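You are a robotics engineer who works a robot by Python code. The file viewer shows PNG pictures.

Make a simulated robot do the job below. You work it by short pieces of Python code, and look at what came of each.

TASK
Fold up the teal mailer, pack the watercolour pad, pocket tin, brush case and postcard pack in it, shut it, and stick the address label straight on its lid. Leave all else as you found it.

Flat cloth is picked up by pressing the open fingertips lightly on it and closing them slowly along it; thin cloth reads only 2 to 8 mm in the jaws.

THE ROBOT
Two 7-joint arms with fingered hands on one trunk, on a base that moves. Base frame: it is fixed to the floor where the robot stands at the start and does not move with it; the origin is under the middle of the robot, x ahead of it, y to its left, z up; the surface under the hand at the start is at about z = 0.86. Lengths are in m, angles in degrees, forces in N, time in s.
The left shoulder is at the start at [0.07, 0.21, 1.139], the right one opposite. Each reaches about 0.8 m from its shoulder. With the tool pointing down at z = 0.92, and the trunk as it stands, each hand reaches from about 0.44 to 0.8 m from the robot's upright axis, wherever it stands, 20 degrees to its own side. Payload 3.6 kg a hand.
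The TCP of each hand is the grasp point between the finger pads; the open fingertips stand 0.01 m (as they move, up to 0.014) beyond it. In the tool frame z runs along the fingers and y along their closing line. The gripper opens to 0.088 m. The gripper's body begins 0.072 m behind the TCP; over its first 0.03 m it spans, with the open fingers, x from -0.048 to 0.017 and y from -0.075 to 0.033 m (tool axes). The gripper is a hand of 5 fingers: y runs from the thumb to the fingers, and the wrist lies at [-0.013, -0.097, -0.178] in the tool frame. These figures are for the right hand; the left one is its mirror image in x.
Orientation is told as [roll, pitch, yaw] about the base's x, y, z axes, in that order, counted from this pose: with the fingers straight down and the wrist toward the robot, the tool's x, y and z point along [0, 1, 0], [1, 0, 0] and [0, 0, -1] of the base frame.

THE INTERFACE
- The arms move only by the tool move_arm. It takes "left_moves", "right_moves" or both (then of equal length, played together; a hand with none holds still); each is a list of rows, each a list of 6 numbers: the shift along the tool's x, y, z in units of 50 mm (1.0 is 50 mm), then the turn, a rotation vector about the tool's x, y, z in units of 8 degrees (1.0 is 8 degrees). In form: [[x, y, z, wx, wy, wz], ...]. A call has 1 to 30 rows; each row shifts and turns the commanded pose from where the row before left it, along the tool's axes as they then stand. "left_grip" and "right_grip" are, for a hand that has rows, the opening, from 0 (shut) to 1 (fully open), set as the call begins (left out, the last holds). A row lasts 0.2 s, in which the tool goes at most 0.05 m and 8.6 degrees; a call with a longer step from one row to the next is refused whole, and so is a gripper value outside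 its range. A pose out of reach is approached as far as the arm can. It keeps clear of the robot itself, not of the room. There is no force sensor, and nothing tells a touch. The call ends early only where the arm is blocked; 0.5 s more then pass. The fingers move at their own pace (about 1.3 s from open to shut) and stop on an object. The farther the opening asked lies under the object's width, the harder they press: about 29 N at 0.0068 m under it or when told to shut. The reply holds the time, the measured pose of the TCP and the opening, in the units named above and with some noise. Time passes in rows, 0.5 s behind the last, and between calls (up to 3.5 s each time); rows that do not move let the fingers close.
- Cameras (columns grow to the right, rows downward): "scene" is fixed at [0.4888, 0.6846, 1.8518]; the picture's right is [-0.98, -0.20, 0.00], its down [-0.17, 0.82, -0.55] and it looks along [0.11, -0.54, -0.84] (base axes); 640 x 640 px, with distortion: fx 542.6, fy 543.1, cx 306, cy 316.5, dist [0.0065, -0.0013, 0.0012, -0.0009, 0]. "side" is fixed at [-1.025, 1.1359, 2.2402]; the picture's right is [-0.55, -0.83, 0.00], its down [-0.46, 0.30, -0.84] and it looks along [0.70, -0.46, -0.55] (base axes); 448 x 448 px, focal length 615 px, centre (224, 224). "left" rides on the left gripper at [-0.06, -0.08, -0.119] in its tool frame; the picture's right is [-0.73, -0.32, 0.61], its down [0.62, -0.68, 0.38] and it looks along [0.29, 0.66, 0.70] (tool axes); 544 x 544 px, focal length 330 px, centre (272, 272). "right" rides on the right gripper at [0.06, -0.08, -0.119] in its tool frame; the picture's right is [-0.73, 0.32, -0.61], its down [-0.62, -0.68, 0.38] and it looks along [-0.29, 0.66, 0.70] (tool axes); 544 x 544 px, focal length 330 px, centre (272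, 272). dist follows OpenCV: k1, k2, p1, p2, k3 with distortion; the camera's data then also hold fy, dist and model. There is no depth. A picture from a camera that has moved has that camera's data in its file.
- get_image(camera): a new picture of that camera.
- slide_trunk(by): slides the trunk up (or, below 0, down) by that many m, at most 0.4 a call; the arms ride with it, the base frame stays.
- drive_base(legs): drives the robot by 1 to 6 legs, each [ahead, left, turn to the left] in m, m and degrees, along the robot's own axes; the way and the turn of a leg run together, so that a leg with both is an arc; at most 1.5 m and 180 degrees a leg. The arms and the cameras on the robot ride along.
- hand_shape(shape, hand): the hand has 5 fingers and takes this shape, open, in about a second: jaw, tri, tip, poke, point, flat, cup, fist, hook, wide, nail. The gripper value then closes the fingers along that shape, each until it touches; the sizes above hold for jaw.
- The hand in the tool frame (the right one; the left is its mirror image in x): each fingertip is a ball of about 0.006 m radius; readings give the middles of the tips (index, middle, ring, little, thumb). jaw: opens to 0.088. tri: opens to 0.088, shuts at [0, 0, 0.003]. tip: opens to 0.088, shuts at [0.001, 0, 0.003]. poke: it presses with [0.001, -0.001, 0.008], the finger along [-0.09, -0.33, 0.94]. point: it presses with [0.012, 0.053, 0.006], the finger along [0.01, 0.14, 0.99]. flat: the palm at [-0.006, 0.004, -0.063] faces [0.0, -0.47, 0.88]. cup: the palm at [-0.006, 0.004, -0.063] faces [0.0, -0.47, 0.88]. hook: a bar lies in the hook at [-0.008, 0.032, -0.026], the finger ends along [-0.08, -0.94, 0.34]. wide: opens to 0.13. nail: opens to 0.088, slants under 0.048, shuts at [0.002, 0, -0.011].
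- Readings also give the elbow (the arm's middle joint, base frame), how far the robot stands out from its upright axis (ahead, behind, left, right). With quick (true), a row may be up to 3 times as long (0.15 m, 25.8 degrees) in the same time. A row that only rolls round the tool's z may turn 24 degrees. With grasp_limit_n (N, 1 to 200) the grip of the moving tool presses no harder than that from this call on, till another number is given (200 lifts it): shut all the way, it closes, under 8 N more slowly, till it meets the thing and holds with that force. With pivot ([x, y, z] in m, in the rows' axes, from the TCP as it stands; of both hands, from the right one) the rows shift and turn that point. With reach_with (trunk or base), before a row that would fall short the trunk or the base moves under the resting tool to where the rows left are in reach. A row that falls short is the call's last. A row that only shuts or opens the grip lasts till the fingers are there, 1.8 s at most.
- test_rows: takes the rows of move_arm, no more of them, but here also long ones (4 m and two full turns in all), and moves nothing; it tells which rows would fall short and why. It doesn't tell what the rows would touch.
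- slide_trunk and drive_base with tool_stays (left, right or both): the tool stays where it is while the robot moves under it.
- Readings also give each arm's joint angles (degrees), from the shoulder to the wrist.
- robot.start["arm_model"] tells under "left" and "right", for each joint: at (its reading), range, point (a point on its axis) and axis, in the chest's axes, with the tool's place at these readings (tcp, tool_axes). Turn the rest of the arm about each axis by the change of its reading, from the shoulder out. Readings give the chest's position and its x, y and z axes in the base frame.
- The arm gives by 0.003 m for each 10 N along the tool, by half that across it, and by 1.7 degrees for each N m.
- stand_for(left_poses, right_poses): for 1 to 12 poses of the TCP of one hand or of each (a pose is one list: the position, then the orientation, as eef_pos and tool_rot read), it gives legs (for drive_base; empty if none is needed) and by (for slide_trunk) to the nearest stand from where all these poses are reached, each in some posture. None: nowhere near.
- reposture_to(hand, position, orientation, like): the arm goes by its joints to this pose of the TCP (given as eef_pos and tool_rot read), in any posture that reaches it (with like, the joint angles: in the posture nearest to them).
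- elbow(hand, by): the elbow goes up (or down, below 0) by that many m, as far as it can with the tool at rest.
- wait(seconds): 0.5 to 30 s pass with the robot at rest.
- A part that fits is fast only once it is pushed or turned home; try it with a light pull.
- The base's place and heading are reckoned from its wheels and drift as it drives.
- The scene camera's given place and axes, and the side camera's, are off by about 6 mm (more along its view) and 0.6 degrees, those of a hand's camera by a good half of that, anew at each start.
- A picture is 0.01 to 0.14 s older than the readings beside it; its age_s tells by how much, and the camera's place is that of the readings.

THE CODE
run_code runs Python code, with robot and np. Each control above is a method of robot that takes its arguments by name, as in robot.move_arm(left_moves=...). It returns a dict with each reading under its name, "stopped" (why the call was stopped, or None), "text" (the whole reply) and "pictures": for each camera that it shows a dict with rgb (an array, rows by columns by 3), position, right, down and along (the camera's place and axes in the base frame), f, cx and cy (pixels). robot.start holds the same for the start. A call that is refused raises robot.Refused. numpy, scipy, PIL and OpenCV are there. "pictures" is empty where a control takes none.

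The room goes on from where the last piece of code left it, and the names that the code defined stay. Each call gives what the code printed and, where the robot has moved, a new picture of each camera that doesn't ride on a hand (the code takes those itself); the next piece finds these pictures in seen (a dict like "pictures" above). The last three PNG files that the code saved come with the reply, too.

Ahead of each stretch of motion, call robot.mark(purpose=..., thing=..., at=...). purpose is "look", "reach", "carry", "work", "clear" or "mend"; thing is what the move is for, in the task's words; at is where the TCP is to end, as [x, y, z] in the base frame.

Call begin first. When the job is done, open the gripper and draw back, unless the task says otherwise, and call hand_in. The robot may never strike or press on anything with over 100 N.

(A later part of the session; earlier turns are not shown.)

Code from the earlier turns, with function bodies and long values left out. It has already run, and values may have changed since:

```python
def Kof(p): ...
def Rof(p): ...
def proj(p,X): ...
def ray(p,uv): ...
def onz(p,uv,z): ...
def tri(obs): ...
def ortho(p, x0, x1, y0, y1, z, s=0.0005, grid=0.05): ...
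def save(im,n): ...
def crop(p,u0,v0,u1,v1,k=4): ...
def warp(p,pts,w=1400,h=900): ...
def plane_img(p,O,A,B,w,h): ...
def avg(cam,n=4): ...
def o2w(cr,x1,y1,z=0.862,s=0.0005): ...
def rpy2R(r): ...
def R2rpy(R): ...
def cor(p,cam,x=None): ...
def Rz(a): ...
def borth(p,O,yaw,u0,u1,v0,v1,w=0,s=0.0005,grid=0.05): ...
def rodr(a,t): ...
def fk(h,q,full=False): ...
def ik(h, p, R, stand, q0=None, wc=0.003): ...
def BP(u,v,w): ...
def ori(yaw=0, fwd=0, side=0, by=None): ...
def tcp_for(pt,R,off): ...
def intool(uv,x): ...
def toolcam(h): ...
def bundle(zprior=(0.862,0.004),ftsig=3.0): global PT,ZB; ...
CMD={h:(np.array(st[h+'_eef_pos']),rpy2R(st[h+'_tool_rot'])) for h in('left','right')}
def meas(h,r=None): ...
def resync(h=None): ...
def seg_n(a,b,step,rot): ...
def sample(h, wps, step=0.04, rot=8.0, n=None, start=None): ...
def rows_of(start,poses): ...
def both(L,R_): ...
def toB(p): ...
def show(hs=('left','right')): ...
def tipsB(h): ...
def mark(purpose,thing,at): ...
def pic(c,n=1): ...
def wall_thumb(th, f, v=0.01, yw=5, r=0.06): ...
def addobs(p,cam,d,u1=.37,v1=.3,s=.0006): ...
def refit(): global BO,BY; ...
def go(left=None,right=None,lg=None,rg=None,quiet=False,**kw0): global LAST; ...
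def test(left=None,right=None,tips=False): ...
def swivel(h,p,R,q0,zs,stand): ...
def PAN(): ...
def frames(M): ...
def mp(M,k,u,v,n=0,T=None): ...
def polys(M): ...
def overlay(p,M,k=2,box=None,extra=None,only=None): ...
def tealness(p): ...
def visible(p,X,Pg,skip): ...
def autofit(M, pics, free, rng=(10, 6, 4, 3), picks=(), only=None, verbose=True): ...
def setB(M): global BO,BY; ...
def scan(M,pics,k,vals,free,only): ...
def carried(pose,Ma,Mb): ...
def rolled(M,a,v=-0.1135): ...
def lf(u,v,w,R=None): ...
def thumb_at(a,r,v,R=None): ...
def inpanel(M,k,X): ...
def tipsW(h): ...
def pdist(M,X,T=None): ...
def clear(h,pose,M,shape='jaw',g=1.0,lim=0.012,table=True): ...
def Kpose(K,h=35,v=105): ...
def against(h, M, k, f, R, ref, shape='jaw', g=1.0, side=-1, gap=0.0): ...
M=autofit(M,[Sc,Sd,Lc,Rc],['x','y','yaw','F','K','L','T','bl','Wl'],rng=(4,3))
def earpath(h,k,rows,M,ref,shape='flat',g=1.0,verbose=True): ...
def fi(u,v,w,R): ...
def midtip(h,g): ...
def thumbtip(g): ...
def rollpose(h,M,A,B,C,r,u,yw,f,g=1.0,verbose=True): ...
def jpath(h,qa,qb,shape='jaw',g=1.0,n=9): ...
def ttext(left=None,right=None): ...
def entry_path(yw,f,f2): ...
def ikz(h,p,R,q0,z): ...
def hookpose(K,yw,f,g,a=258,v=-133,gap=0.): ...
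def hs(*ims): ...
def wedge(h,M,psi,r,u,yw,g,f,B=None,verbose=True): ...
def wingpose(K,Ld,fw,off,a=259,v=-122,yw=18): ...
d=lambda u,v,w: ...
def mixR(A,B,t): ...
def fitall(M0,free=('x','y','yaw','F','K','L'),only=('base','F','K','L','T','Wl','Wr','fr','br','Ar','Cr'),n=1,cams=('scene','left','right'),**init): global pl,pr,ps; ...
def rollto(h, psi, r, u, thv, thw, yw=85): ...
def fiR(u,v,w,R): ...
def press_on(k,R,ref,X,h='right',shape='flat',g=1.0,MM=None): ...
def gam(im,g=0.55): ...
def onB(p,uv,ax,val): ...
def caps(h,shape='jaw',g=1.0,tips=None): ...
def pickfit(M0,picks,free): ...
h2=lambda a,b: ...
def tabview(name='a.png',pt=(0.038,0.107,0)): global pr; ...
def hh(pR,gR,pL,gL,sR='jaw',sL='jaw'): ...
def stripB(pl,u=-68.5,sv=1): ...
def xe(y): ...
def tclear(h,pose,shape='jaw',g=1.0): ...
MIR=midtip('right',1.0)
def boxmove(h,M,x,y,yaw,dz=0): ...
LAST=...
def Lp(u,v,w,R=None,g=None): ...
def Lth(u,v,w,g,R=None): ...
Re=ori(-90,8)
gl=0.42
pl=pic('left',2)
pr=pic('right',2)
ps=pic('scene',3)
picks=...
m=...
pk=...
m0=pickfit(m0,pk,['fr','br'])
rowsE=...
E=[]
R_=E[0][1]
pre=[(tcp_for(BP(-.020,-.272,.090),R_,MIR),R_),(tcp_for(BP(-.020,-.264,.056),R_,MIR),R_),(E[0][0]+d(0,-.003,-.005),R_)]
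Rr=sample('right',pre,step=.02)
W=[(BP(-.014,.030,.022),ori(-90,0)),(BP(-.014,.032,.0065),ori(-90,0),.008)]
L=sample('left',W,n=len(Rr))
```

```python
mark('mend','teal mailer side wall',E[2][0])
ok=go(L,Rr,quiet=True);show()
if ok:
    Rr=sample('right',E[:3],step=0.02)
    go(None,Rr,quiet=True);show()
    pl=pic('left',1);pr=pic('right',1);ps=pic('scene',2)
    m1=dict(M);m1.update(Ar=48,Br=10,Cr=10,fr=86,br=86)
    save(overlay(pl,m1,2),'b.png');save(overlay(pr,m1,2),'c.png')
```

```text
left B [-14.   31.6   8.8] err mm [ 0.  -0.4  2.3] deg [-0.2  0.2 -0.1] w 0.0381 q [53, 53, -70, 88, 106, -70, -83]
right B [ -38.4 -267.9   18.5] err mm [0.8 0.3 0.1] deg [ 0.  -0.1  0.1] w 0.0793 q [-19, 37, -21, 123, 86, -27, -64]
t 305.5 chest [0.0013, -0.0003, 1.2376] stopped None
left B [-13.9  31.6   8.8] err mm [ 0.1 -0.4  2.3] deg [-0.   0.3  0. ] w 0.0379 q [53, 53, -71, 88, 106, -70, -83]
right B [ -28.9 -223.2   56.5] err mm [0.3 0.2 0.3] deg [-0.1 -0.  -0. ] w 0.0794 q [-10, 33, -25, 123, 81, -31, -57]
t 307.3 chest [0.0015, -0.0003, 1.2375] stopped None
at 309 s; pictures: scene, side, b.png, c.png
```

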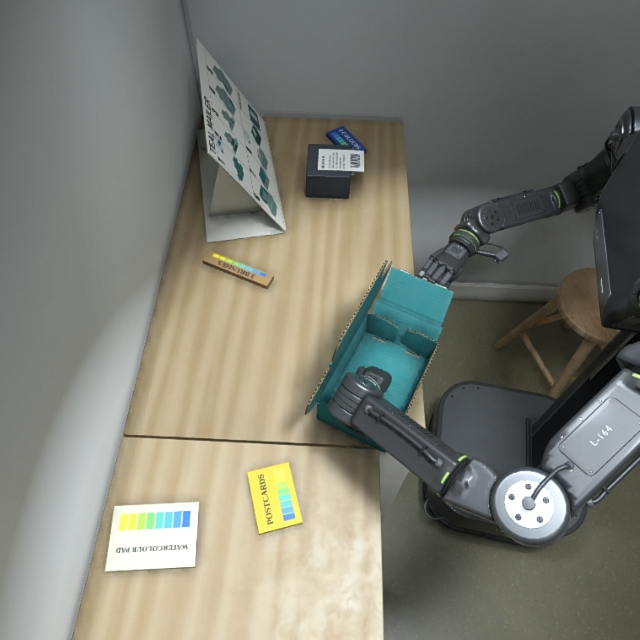

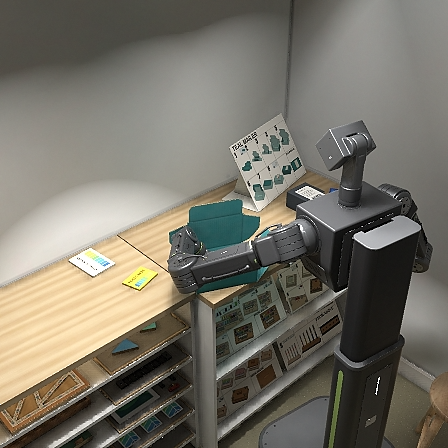

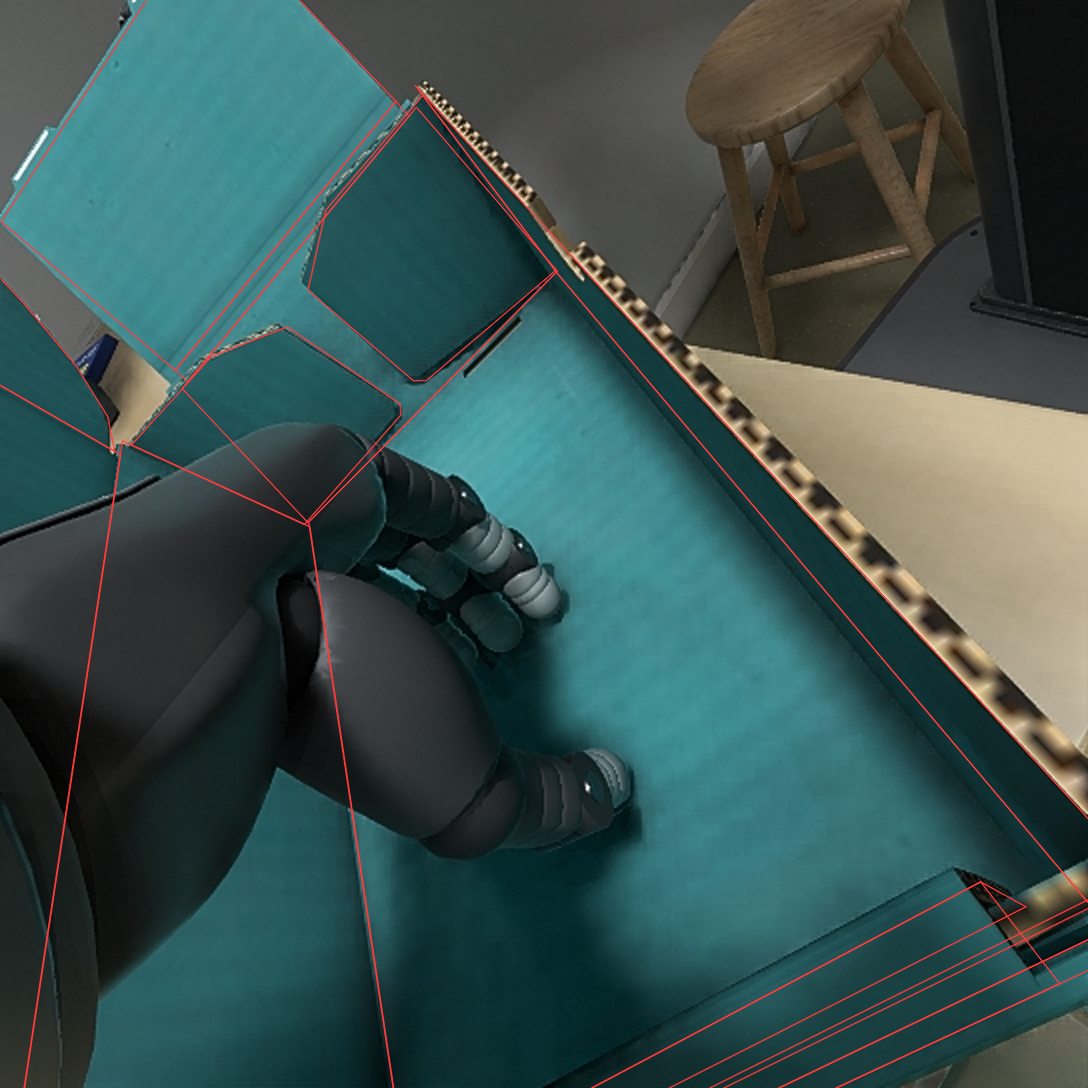

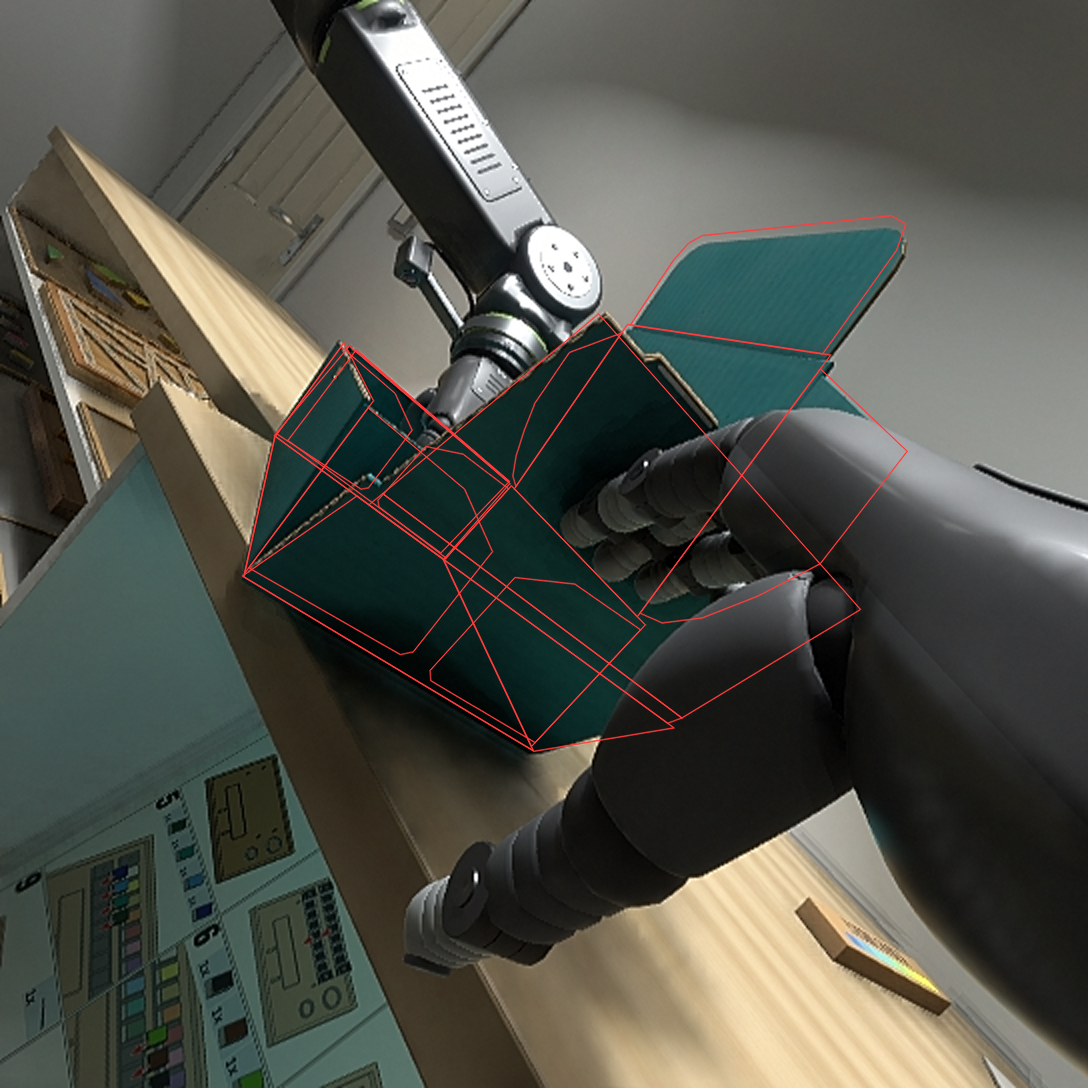

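```python
M.update(fr=88,br=88,Ar=49,Br=10,Cr=10)
rowsE=[(59,12,12,33,-10,82,45),(72,13,13,33,-7,85,46),(84,17,17,35,-5,87,46),(89,24,24,41,-4,88,46),(90,32,32,47,-4,88,45),(90,40,40,52,-4,88,42)]
E=[]
for r_ in rowsE:
    pz=rollpose('right',M,*r_);E.append(pz);print('   table',tclear('right',pz),hh(pz,1,meas('left'),gl))
Rr=sample('right',E,step=0.016);print(len(Rr))
if test(None,Rr):
    mark('work','teal mailer side wall',E[-1][0])
    go(None,Rr,quiet=True);show();print(np.round(tipsB('right')*1000,1))
    pl=pic('left',2);pr=pic('right',2);ps=pic('scene',2)
    m1=dict(M);m1.update(Ar=88,Br=40,Cr=40,fr=90,br=90)
    save(overlay(pl,m1,2),'b.png');save(overlay(pr,m1,2),'c.png')
```

```text
(59, 12, 12) mid [ -10. -166.  102.] th [ -29. -236.   32.] index [-24.0, -228.0, -7.0] Cr:index -0
   table thumb 42 middle-middleP 163
(72, 13, 13) mid [  -7. -140.  111.] th [ -22. -210.   40.] middle [-7.0, -228.0, -7.0] Cr:middle -0
   table thumb 39 index-palm 142
(84, 17, 17) mid [  -5. -110.  115.] th [ -18. -180.   44.] middle [-5.0, -230.0, -7.0] Cr:middle -0
   table thumb 40 middle-palm 113
(89, 24, 24) mid [ -4. -87. 113.] th [ -15. -158.   43.] middle [-4.0, -236.0, -7.0] Cr:middle -0
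   table thumb 39 middle-palm 91
(90, 32, 32) mid [ -4. -71. 107.] th [ -16. -143.   38.] middle [-4.0, -242.0, -7.0] Cr:middle -0
   table thumb 33 middle-palm 74
(90, 40, 40) mid [ -4. -59.  95.] th [ -16. -135.   30.] middle [-4.0, -247.0, -7.0] Cr:middle -0
   table thumb 26 middle-palm 60
9
left B [-14.3  31.3   8.8] err mm [-0.3 -0.7  2.3] deg [-0.   0.3 -0.1] w 0.0388 q [53, 53, -71, 88, 106, -70, -83]
right B [-15.8 -98.6  66.4] err mm [-1.4 -0.3  2.3] deg [ 0.3 -0.2 -0. ] w 0.0801 q [11, 17, -39, 108, 71, -38, -50]
t 313.2 chest [0.0013, -0.0002, 1.2375] stopped None
[[ -20.6  -59.4   98.9]
 [  -4.2  -59.4   99. ]
 [   8.   -61.3  100.8]
 [  21.4  -75.9  110.1]
 [ -17.5 -134.3   32.1]]
at 315 s; pictures: scene, side, b.png, c.png
```

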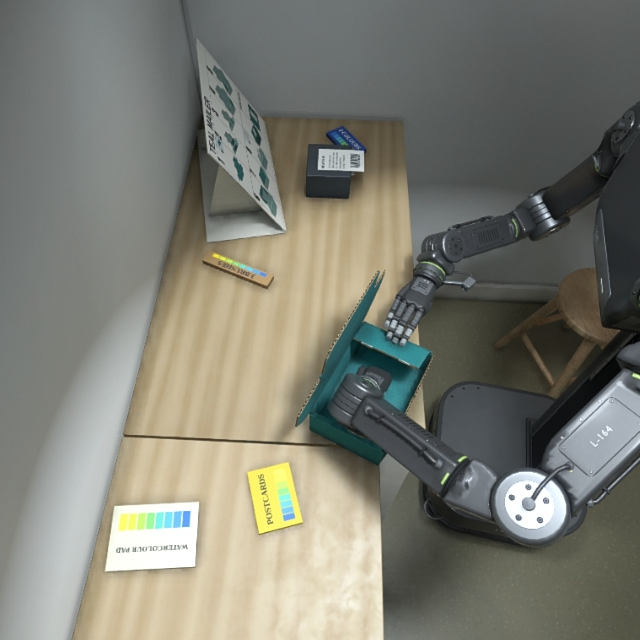

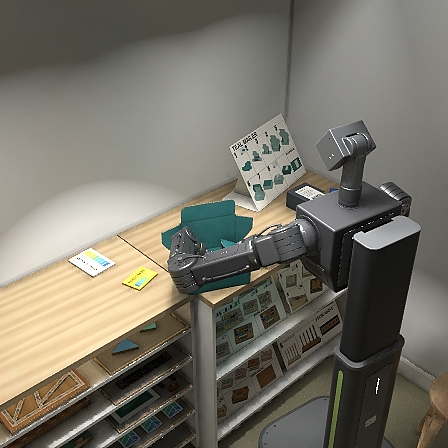

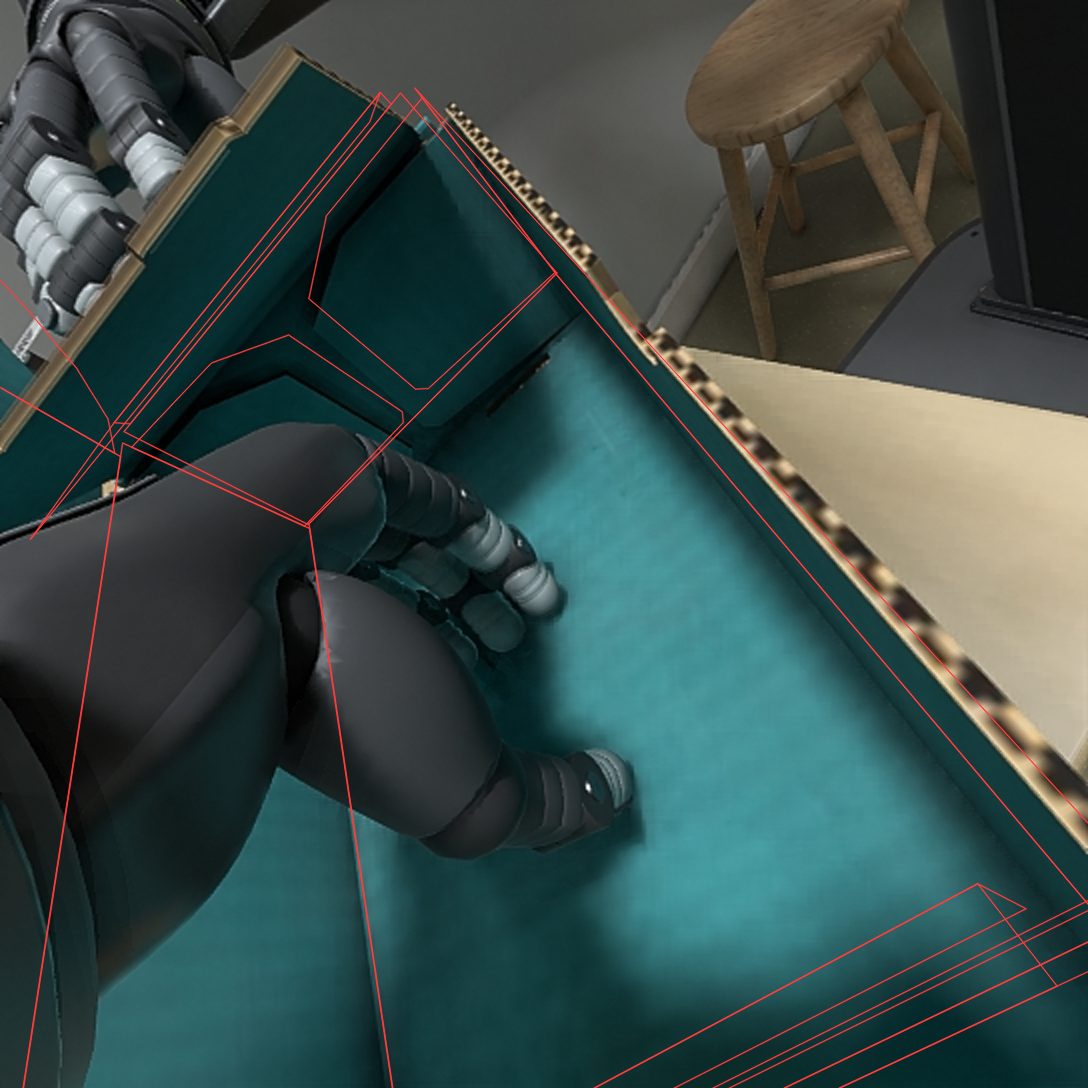

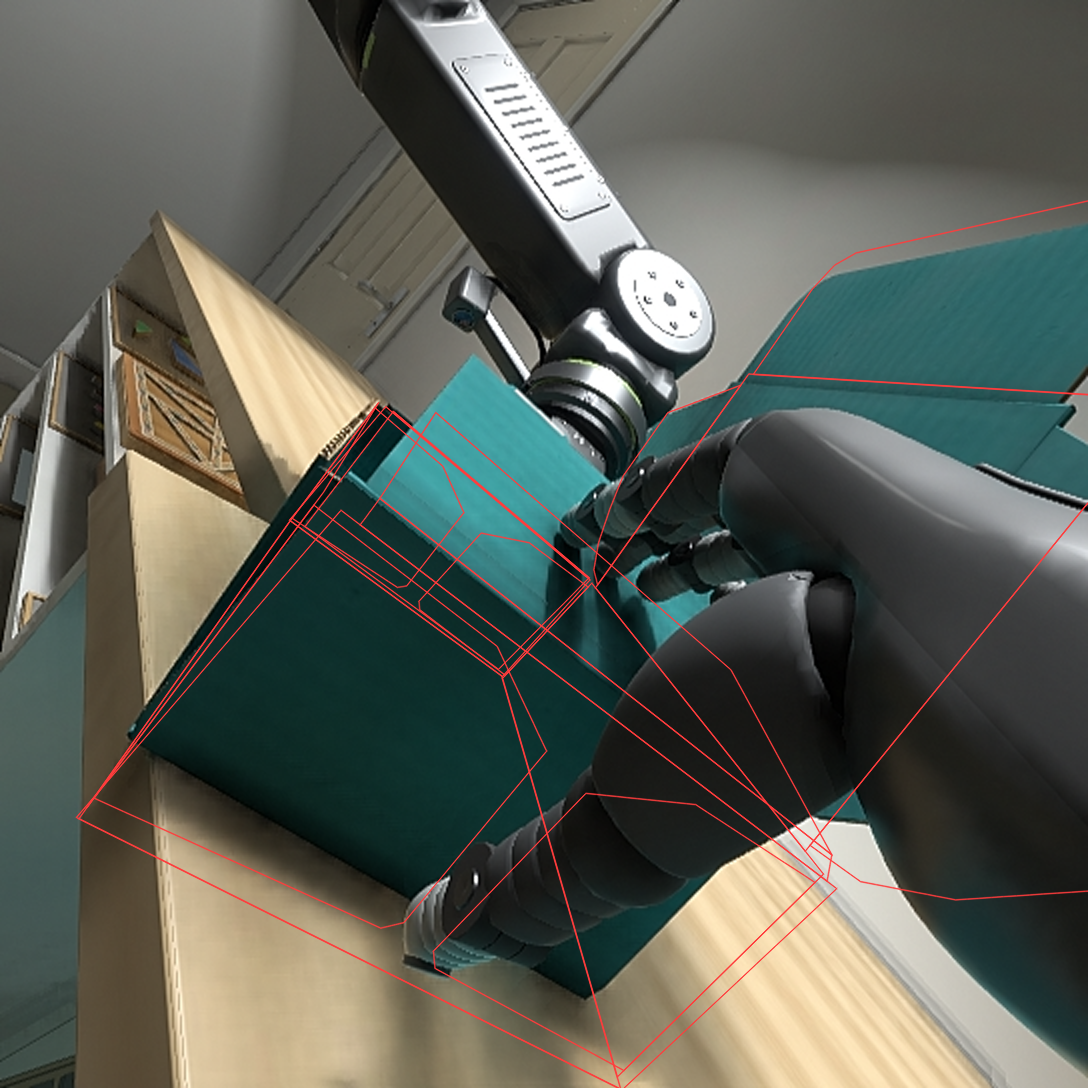

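```python
m0=dict(M);m0.update(Ar=90,Br=30,Cr=32,fr=90,br=90);m0['y']+=0.02;m0['x']+=0.006
picks=[(pr,'base',(-73,-114.5),h2(131,742)),(pr,'base',(73,-114.5),h2(586,999)),(pr,'Cr',(-65,-268),h2(472,356)),(pl,'Cr',(-65,-268),h2(294,50)),(pl,'F',(-147,-110.5),h2(450,106)),(pr,'L',(287,-102.5),h2(1075,410))]
m0=pickfit(m0,picks,['x','y','yaw','Cr','F','L'])
m=autofit(m0,[ps,pl,pr],['x','y','yaw','Ar','Cr','F','K','L'],rng=(4,3),picks=picks,only=['base','F','K','L','T','Wl','Wr','Ar','Cr'])
save(overlay(pl,m,2),'b.png');save(overlay(pr,m,2),'c.png');save(crop(pr,130,180,250,300,8),'a.png')
```

```text
{'x': 0.4619, 'y': 0.2083, 'yaw': -15.5425, 'Cr': 32.1258, 'F': 84.1686, 'L': 5.1172} [-0.7 -2.1  4.5 -2.3  0.5  0.5  0.  -0.  -2.4 -2.5  0.8 -0.6]
{'x': np.float64(0.463), 'y': np.float64(0.2074), 'yaw': np.float64(-16.7), 'Ar': np.float64(91.9), 'Cr': np.float64(30.8), 'F': np.float64(86.4), 'K': np.float64(86.6), 'L': np.float64(9.6)} n {'base': 45, 'F': 78, 'K': 5, 'L': 59, 'T': 31, 'Wl': 18, 'Wr': 10, 'Ar': 21, 'Cr': 35} med 0.65
at 315 s; pictures: b.png, c.png, a.png
```

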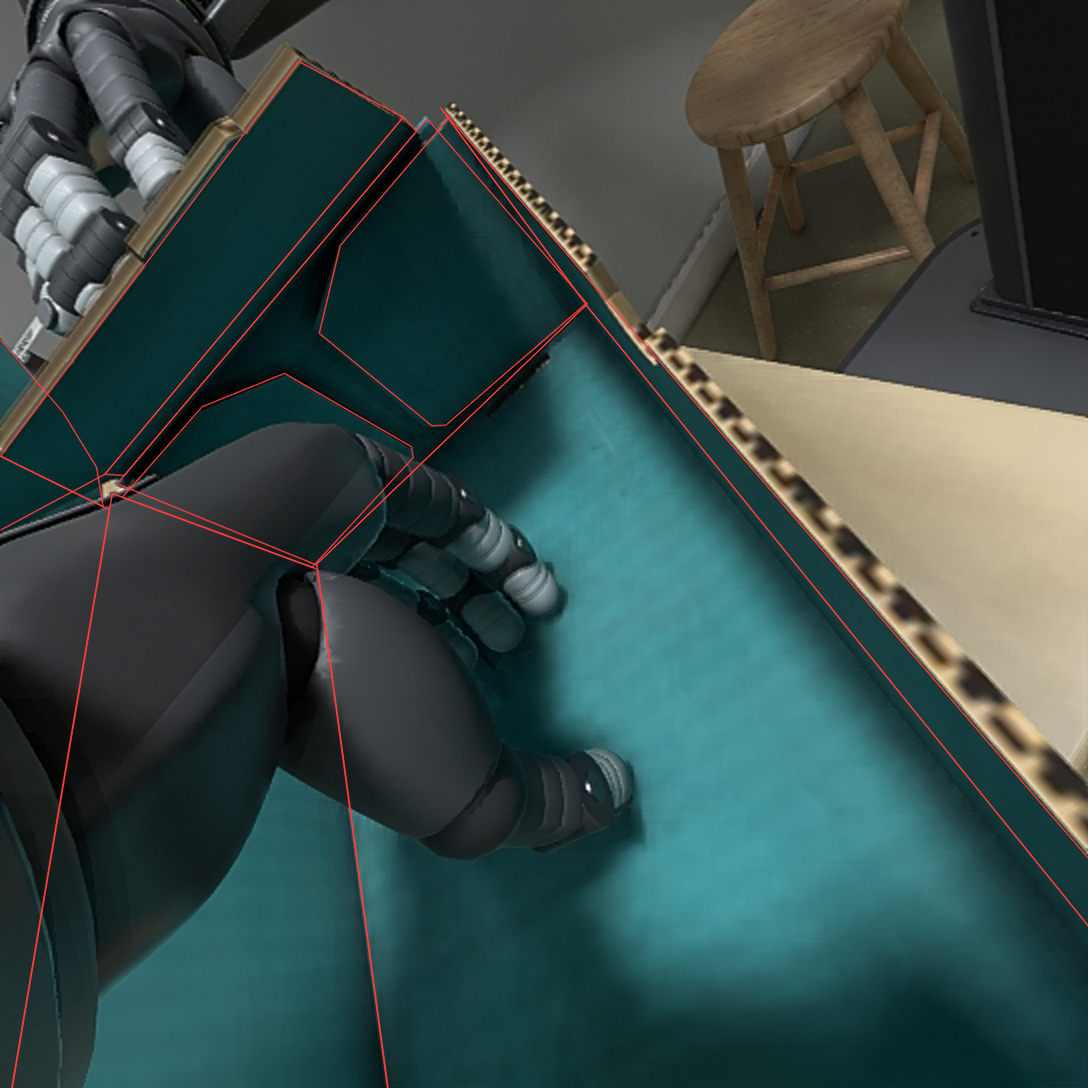

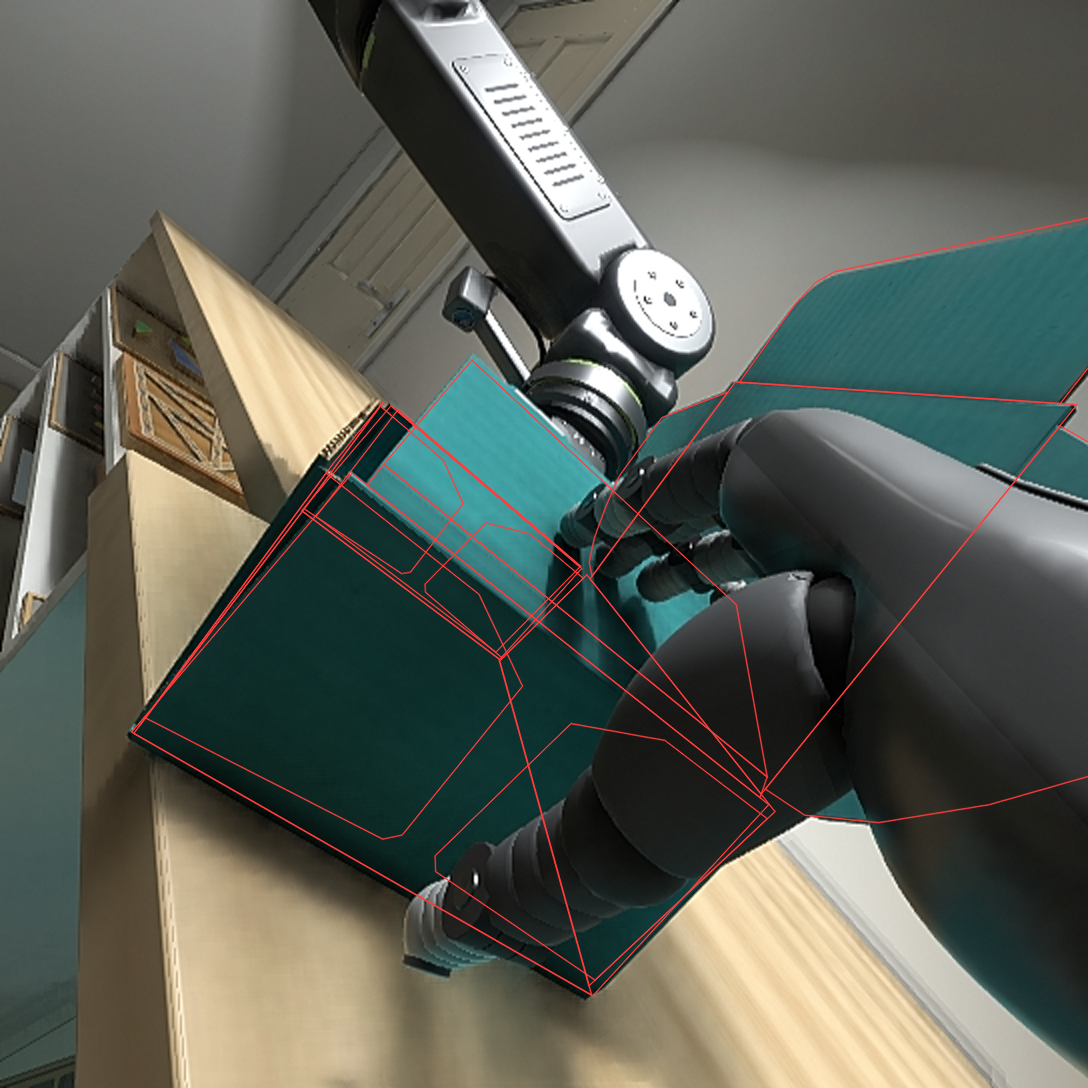

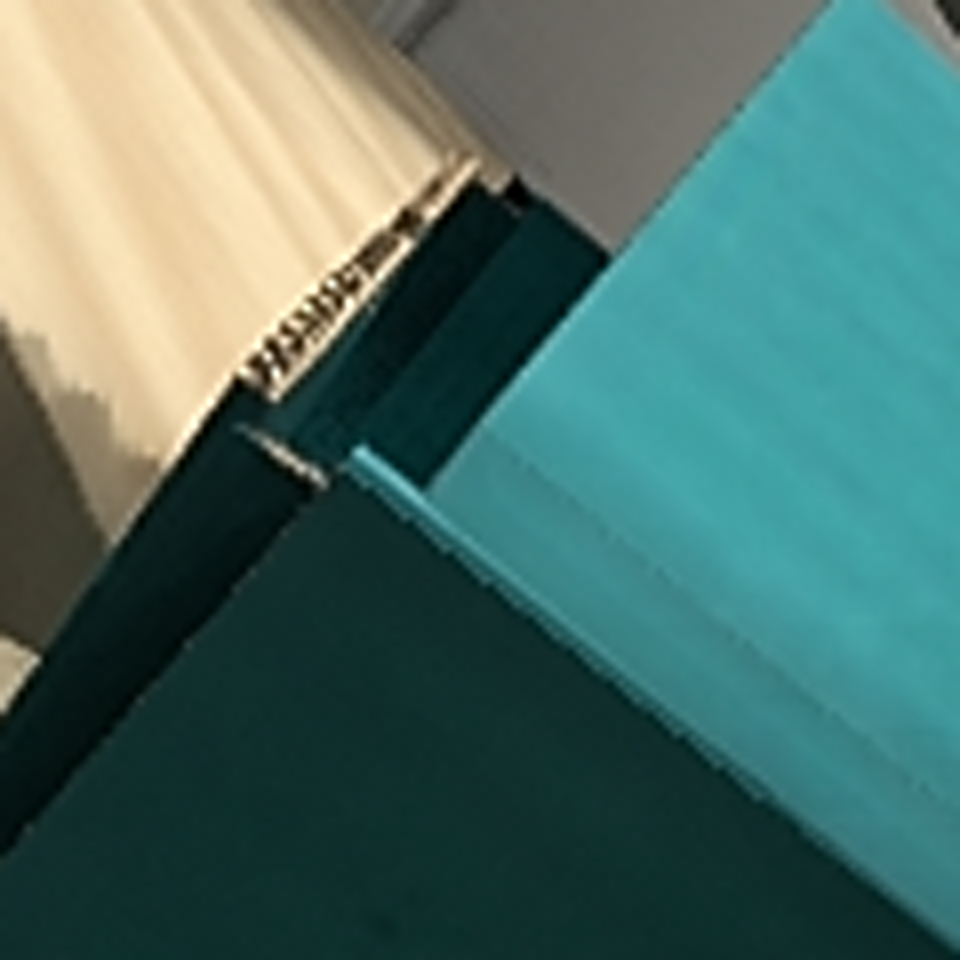

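```python
M.update(m);M.update(Ar=91,Br=31,Cr=31);setB(M);show();print(np.round(tipsB('right')*1000,1));print(np.round(tipsB('left')*1000,1))
T_=frames(M);print('on C',np.round((np.array(LAST['right_eef_pos'])+meas('right')[1]@np.array(LAST['right_fingertips'][1])-T_['Cr'][1])@T_['Cr'][0]*1000,1))
S=[]
for psi,r,thv,thw in [(66,37,-130,32),(85,39,-120,33),(105,41,-120,34),(125,42,-120,35),(145,43,-120,34),(163,44,-120,33)]:
    pz,g=rollto('right',psi,r,-3,thv,thw,yw=89);S.append((pz,g))
    m1=dict(M);m1.update(Br=psi/2,Cr=psi/2)
    print('     ',clear('right',pz,m1,'jaw',g,lim=.006,table=False),'| L:',clear('left',meas('left'),m1,'jaw',gl,lim=.02,table=False),'|',hh(pz,g,meas('left'),gl))
print(test(None,[s[0] for s in S]))
```

```text
left B [-15.    4.4   8.8] err mm [-0.3 -0.7  2.3] deg [-0.   0.3 -0.1] w 0.0388 q [53, 53, -71, 88, 106, -70, -83]
right B [ -14.6 -125.4   66.4] err mm [-1.4 -0.3  2.3] deg [ 0.3 -0.2 -0. ] w 0.0801 q [11, 17, -39, 108, 71, -38, -50]
t 313.2 chest [0.0013, -0.0002, 1.2375] stopped None
[[ -20.   -86.3   98.9]
 [  -3.6  -86.1   99. ]
 [   8.6  -87.8  100.8]
 [  22.2 -102.2  110.1]
 [ -15.8 -161.2   32.1]]
[[-19.  -23.3   6. ]
 [ -5.4 -20.8   5.7]
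 [  8.1 -20.5   8.7]
 [ 21.7 -21.2  18.5]
 [-15.9  29.9   7.3]]
on C [  -3.6 -224.3   -6.7]
66 g 1.00 fwd 162.2 mid [ -3.  -79.2 101.2] th [-10.3  15.6  68.8]
      base:palm -15, Cr:ring -7 | L: base:middle -0 | thenar-index -16
85 g 1.00 fwd 164.1 mid [ -3.  -71.   89.5] th [-10.3  24.7  60.2]
      base:palm -15, Cr:ring -7 | L: base:middle -0, Cr:palm 13 | thenar-index -2
105 g 1.00 fwd 168.4 mid [ -3.  -67.   74.5] th [-10.3  30.7  52.4]
      base:thenar -12, Cr:ring -7 | L: base:middle -0, Cr:littleP 7 | thumb-thumb -3
125 g 1.00 fwd 173.4 mid [ -3.  -69.4  59. ] th [-10.3  29.9  45.5]
      base:thumb -10, Cr:index -7 | L: base:middle -0, Cr:middleP 14 | thumb-thumb -6
145 g 1.00 fwd 177.4 mid [ -3.  -76.9  45.1] th [-10.3  23.   38.5]
      base:indexP -9, Cr:ring -8 | L: base:middle -0 | thumb-thumb -3
163 g 1.00 fwd 179.9 mid [ -3.  -87.5  35.3] th [-10.3  12.6  33.1]
      base:middleP -8, Cr:little -4 | L: base:middle -0 | thumb-thumb 6
right hand would fall short: row 1, 2, 3, 4, 5, 6 (row 1: joint 6 at its end (1 is at the shoulder); short by 0.048 m and 61.0 degrees; no clear posture reaches the last pose from here; it does with the base 0.0 m ahead and 0.6 to the left and the trunk moved by -0.3; with reach_with the robot looks for a place from which the rows are in reach)
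False
at 317 s; pictures: scene, side
```

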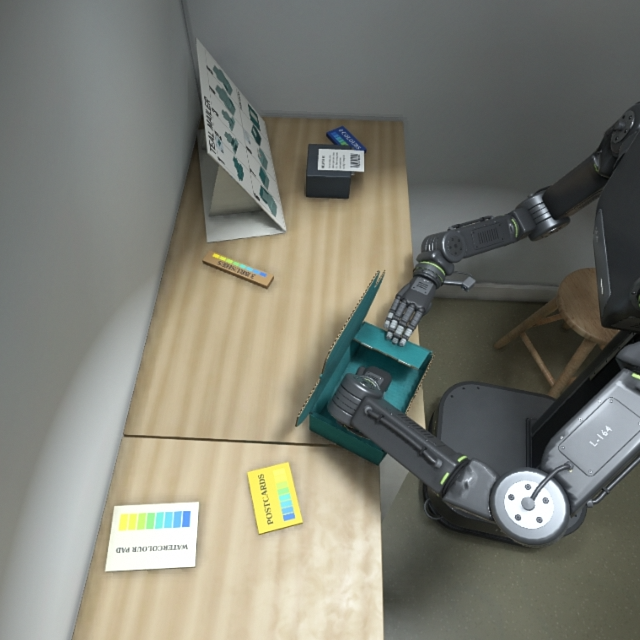

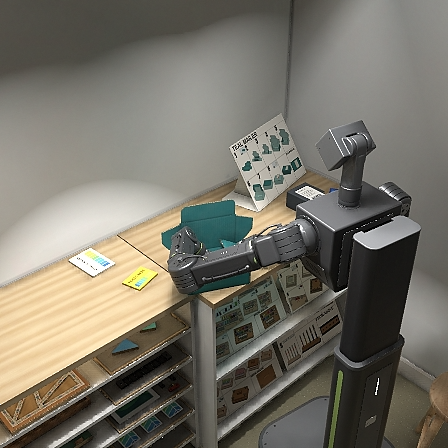

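```python
S=[]
for psi,r,thv,thw in [(68,31,134,32),(85,34,120,34),(105,37,120,36),(125,39,120,37),(145,41,120,37),(163,43,120,35)]:
    pz,g=rollto('right',psi,r,-3,thv,thw,yw=89);S.append((pz,g))
    m1=dict(M);m1.update(Br=psi/2,Cr=psi/2)
    print('     ',clear('right',pz,m1,'jaw',g,lim=.006,table=False),'| L:',clear('left',meas('left'),m1,'jaw',gl,lim=.02,table=False),'|',hh(pz,g,meas('left'),gl))
print(test(None,[s[0] for s in S]))
```

```text
68 g 0.80 fwd 53.8 mid [ -3.  -83.9  97.8] th [ -12.9 -133.8   32.1]
      Cr:middle 1 | L: base:middle -0 | middle-palm 58
85 g 0.66 fwd 52.5 mid [ -3.  -76.   89.1] th [ -12.8 -119.8   34.1]
      fr:thumb 2, Ar:thumb -1, Cr:index 0 | L: base:middle -0, Cr:palm 13 | middle-palm 49
105 g 0.57 fwd 39.9 mid [ -3.  -70.9  75.5] th [ -12.9 -119.7   36.1]
      fr:thumb 2, Ar:thumb -1, Cr:index -0 | L: base:middle -0, Cr:littleP 7 | middle-middleP 41
125 g 0.47 fwd 27.2 mid [ -3.  -71.8  60.7] th [ -12.8 -119.7   37.1]
      fr:thumb 2, Ar:thumb -1, Cr:index -0 | L: base:middle -0, Cr:middleP 14 | middle-middleP 36
145 g 0.34 fwd 14.0 mid [ -3.  -78.1  46.7] th [ -12.7 -119.7   37. ]
      fr:thumb 2, Ar:thumb -1, Cr:index -1 | L: base:middle -0 | middle-middleP 38
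163 g 0.22 fwd 2.9 mid [ -3.  -87.8  36.2] th [ -12.6 -119.7   35. ]
      fr:thumb 2, Ar:thumb -1, Cr:middle -1 | L: base:middle -0 | middle-middleP 43
True
at 319 s; pictures: scene, side
```

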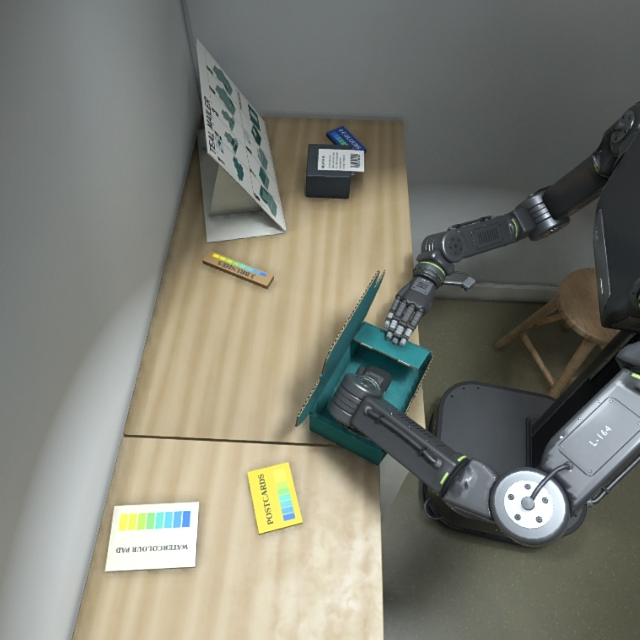

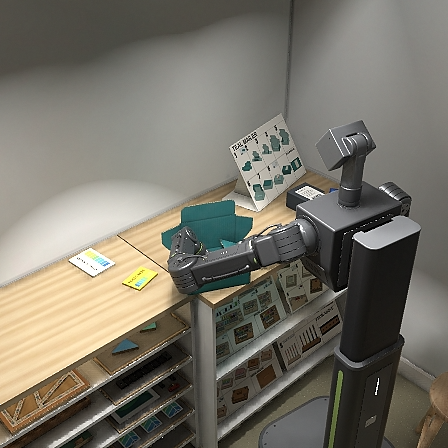

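```python
pz,g1=rollto('right',100,35,-3,120.5,35,yw=89)
Rr=sample('right',[pz],n=3)
pl_,Rl_=CMD['left']
if test(None,Rr):
    go([(pl_+d(0,0,-0.001),Rl_)],Rr,rg=g1,quiet=True,grasp_limit_n=22);show();print(np.round(tipsB('right')*1000,1))
    pl=pic('left',1);pr=pic('right',1);ps=pic('scene',1)
    m1=dict(M);m1.update(Br=50,Cr=50)
    save(overlay(pl,m1,2),'b.png');save(overlay(pr,m1,2),'c.png')
```

```text
100 g 0.60 fwd 44.1 mid [ -3.  -73.   79.4] th [ -12.8 -120.2   35.1]
left B [-14.7   4.6   8.9] err mm [ 0.1 -0.5  3.4] deg [ 0.1  0.2 -0.1] w 0.0377 q [53, 53, -71, 88, 106, -70, -83]
right B [-11.3 -98.8  59.8] err mm [ 1.1 -0.8  0.7] deg [ 0.1  0.3 -0. ] w 0.0522 q [12, 13, -40, 102, 73, -36, -54]
t 322.3 chest [0.0011, -0.0002, 1.2375] stopped None
[[ -15.8  -72.9   80.6]
 [  -1.3  -73.    81.4]
 [  12.3  -76.3   82.5]
 [  25.   -81.7   91.5]
 [ -10.9 -120.5   36.2]]
at 322 s; pictures: scene, side, b.png, c.png
```

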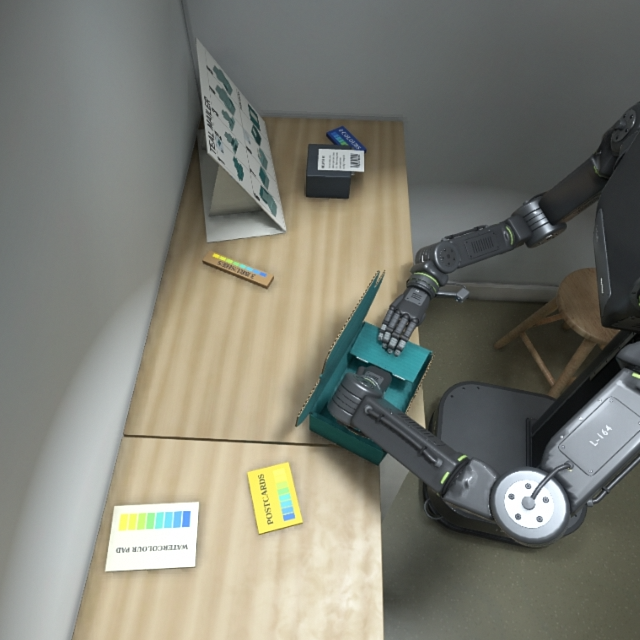

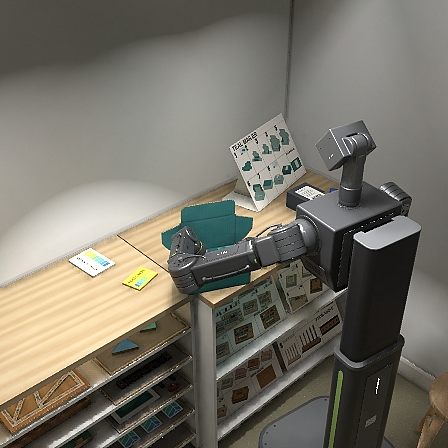

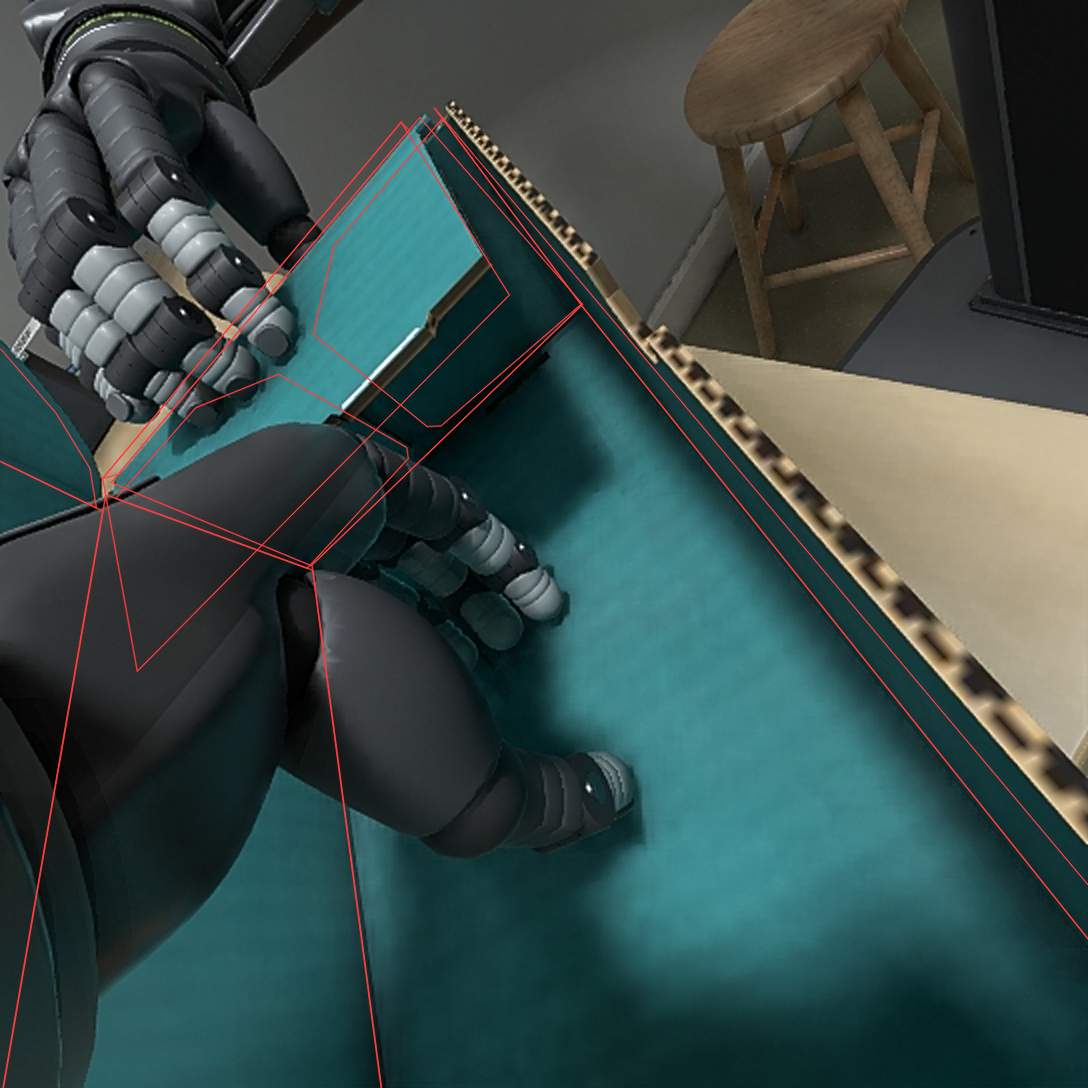

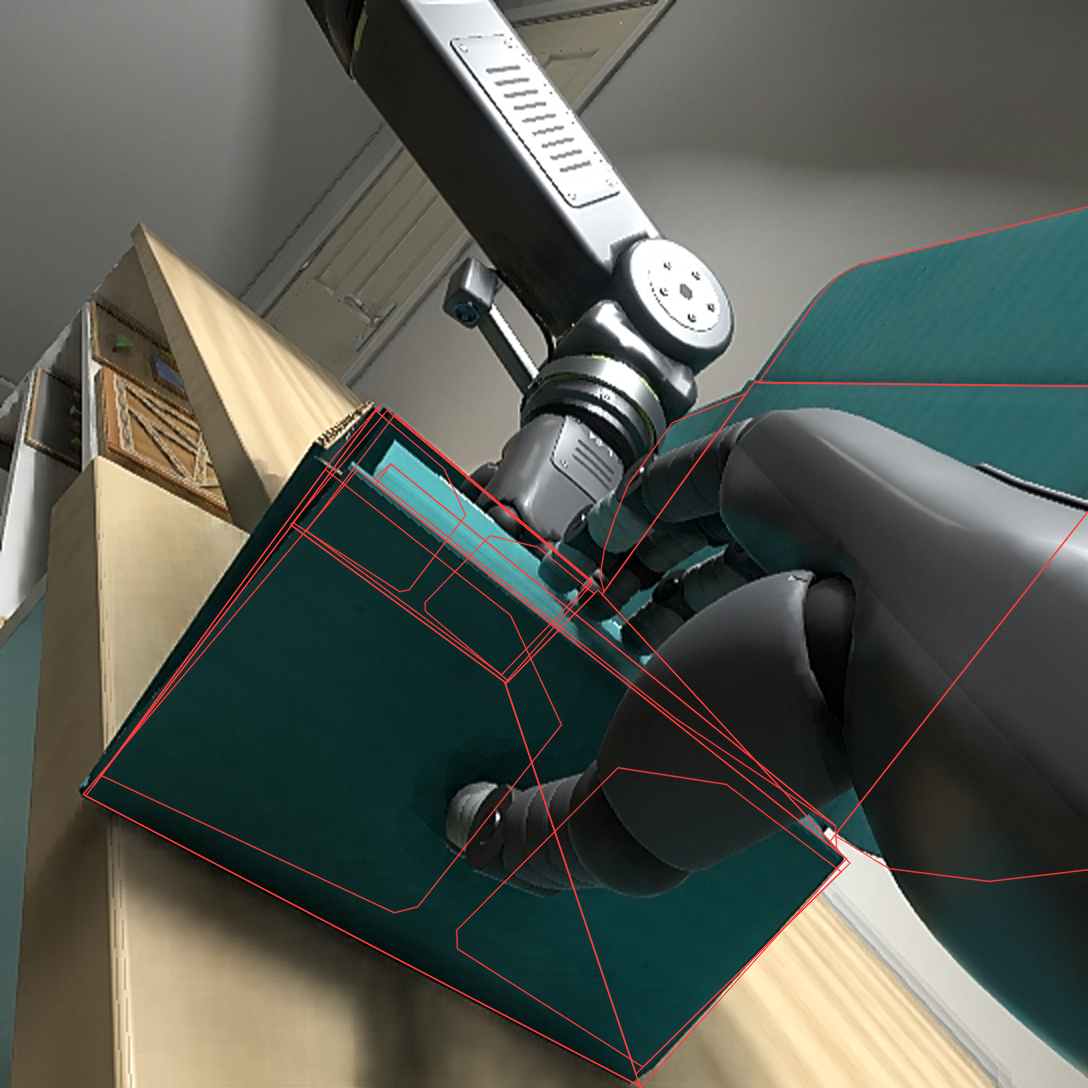

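```python
pz,g1=rollto('right',122,38,-2,120.2,36,yw=89)
Rr=sample('right',[pz],n=4)
L=sample('left',[(BP(-.016,.018,.03),ori(-90,2)),(BP(-.035,.035,.098),ori(-78,4))],n=4)
print([hh(a,g1,b,gl) for a,b in zip(Rr,L)],[clear('left',b,M,'jaw',gl,table=False) for b in L])
pz2,g2=rollto('right',148,41,-2,120,36,yw=89)
if test(L,Rr+[pz2]):
    go(L,Rr,rg=g1,quiet=True);show();print(np.round(tipsB('right')*1000,1))
    if abs(toB(meas('right')[0])-toB(CMD['right'][0])).max()<0.004:
        go(None,sample('right',[pz2],n=3),rg=g2,quiet=True);show();print(np.round(tipsB('right')*1000,1))
    pl=pic('left',1);pr=pic('right',1);ps=pic('scene',1)
    m1=dict(M);m1.update(Br=65,Cr=80)
    save(overlay(pl,m1,2),'b.png');save(overlay(pr,m1,2),'c.png')
```

```text
122 g 0.49 fwd 30.5 mid [ -2.  -71.9  63.3] th [ -11.8 -119.9   36.1]
['middle-middleP 50', 'middle-middleP 57', 'index-index 67', 'index-index 79'] ['', '', '', '']
148 g 0.32 fwd 13.6 mid [ -2.  -79.6  45.1] th [ -11.7 -119.7   36. ]
left B [-33.6  36.5  95.9] err mm [ 1.4  1.5 -2.1] deg [ 0.1  0.2 -0.2] w 0.0362 q [55, 67, -65, 100, 115, -70, -73]
right B [-12.2 -95.8  53.6] err mm [-0.8  1.1  1.6] deg [-0.1  0.   0.1] w 0.0407 q [18, 12, -43, 105, 53, -48, -32]
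t 323.7 chest [0.0028, -0.0001, 1.239] stopped None
[[ -16.7  -70.7   64.9]
 [  -3.3  -68.9   65.2]
 [  11.1  -73.6   68.2]
 [  23.9  -78.6   75.3]
 [ -12.8 -115.    38.4]]
left B [-33.7  36.9  95.6] err mm [ 1.3  1.9 -2.4] deg [ 0.1  0.2 -0.2] w 0.0362 q [55, 67, -65, 100, 115, -70, -73]
right B [-12.3 -97.9  45. ] err mm [-1.   2.   1.8] deg [-0.3 -0.  -0. ] w 0.0339 q [29, 12, -53, 104, 43, -61, -14]
t 325.0 chest [0.0035, 0.0017, 1.2381] stopped None
[[ -17.9  -75.9   47. ]
 [  -3.7  -74.7   48.1]
 [  11.1  -74.5   51.2]
 [  23.5  -79.1   60.2]
 [ -12.5 -115.4   38.8]]
at 326 s; pictures: scene, side, b.png, c.png
```

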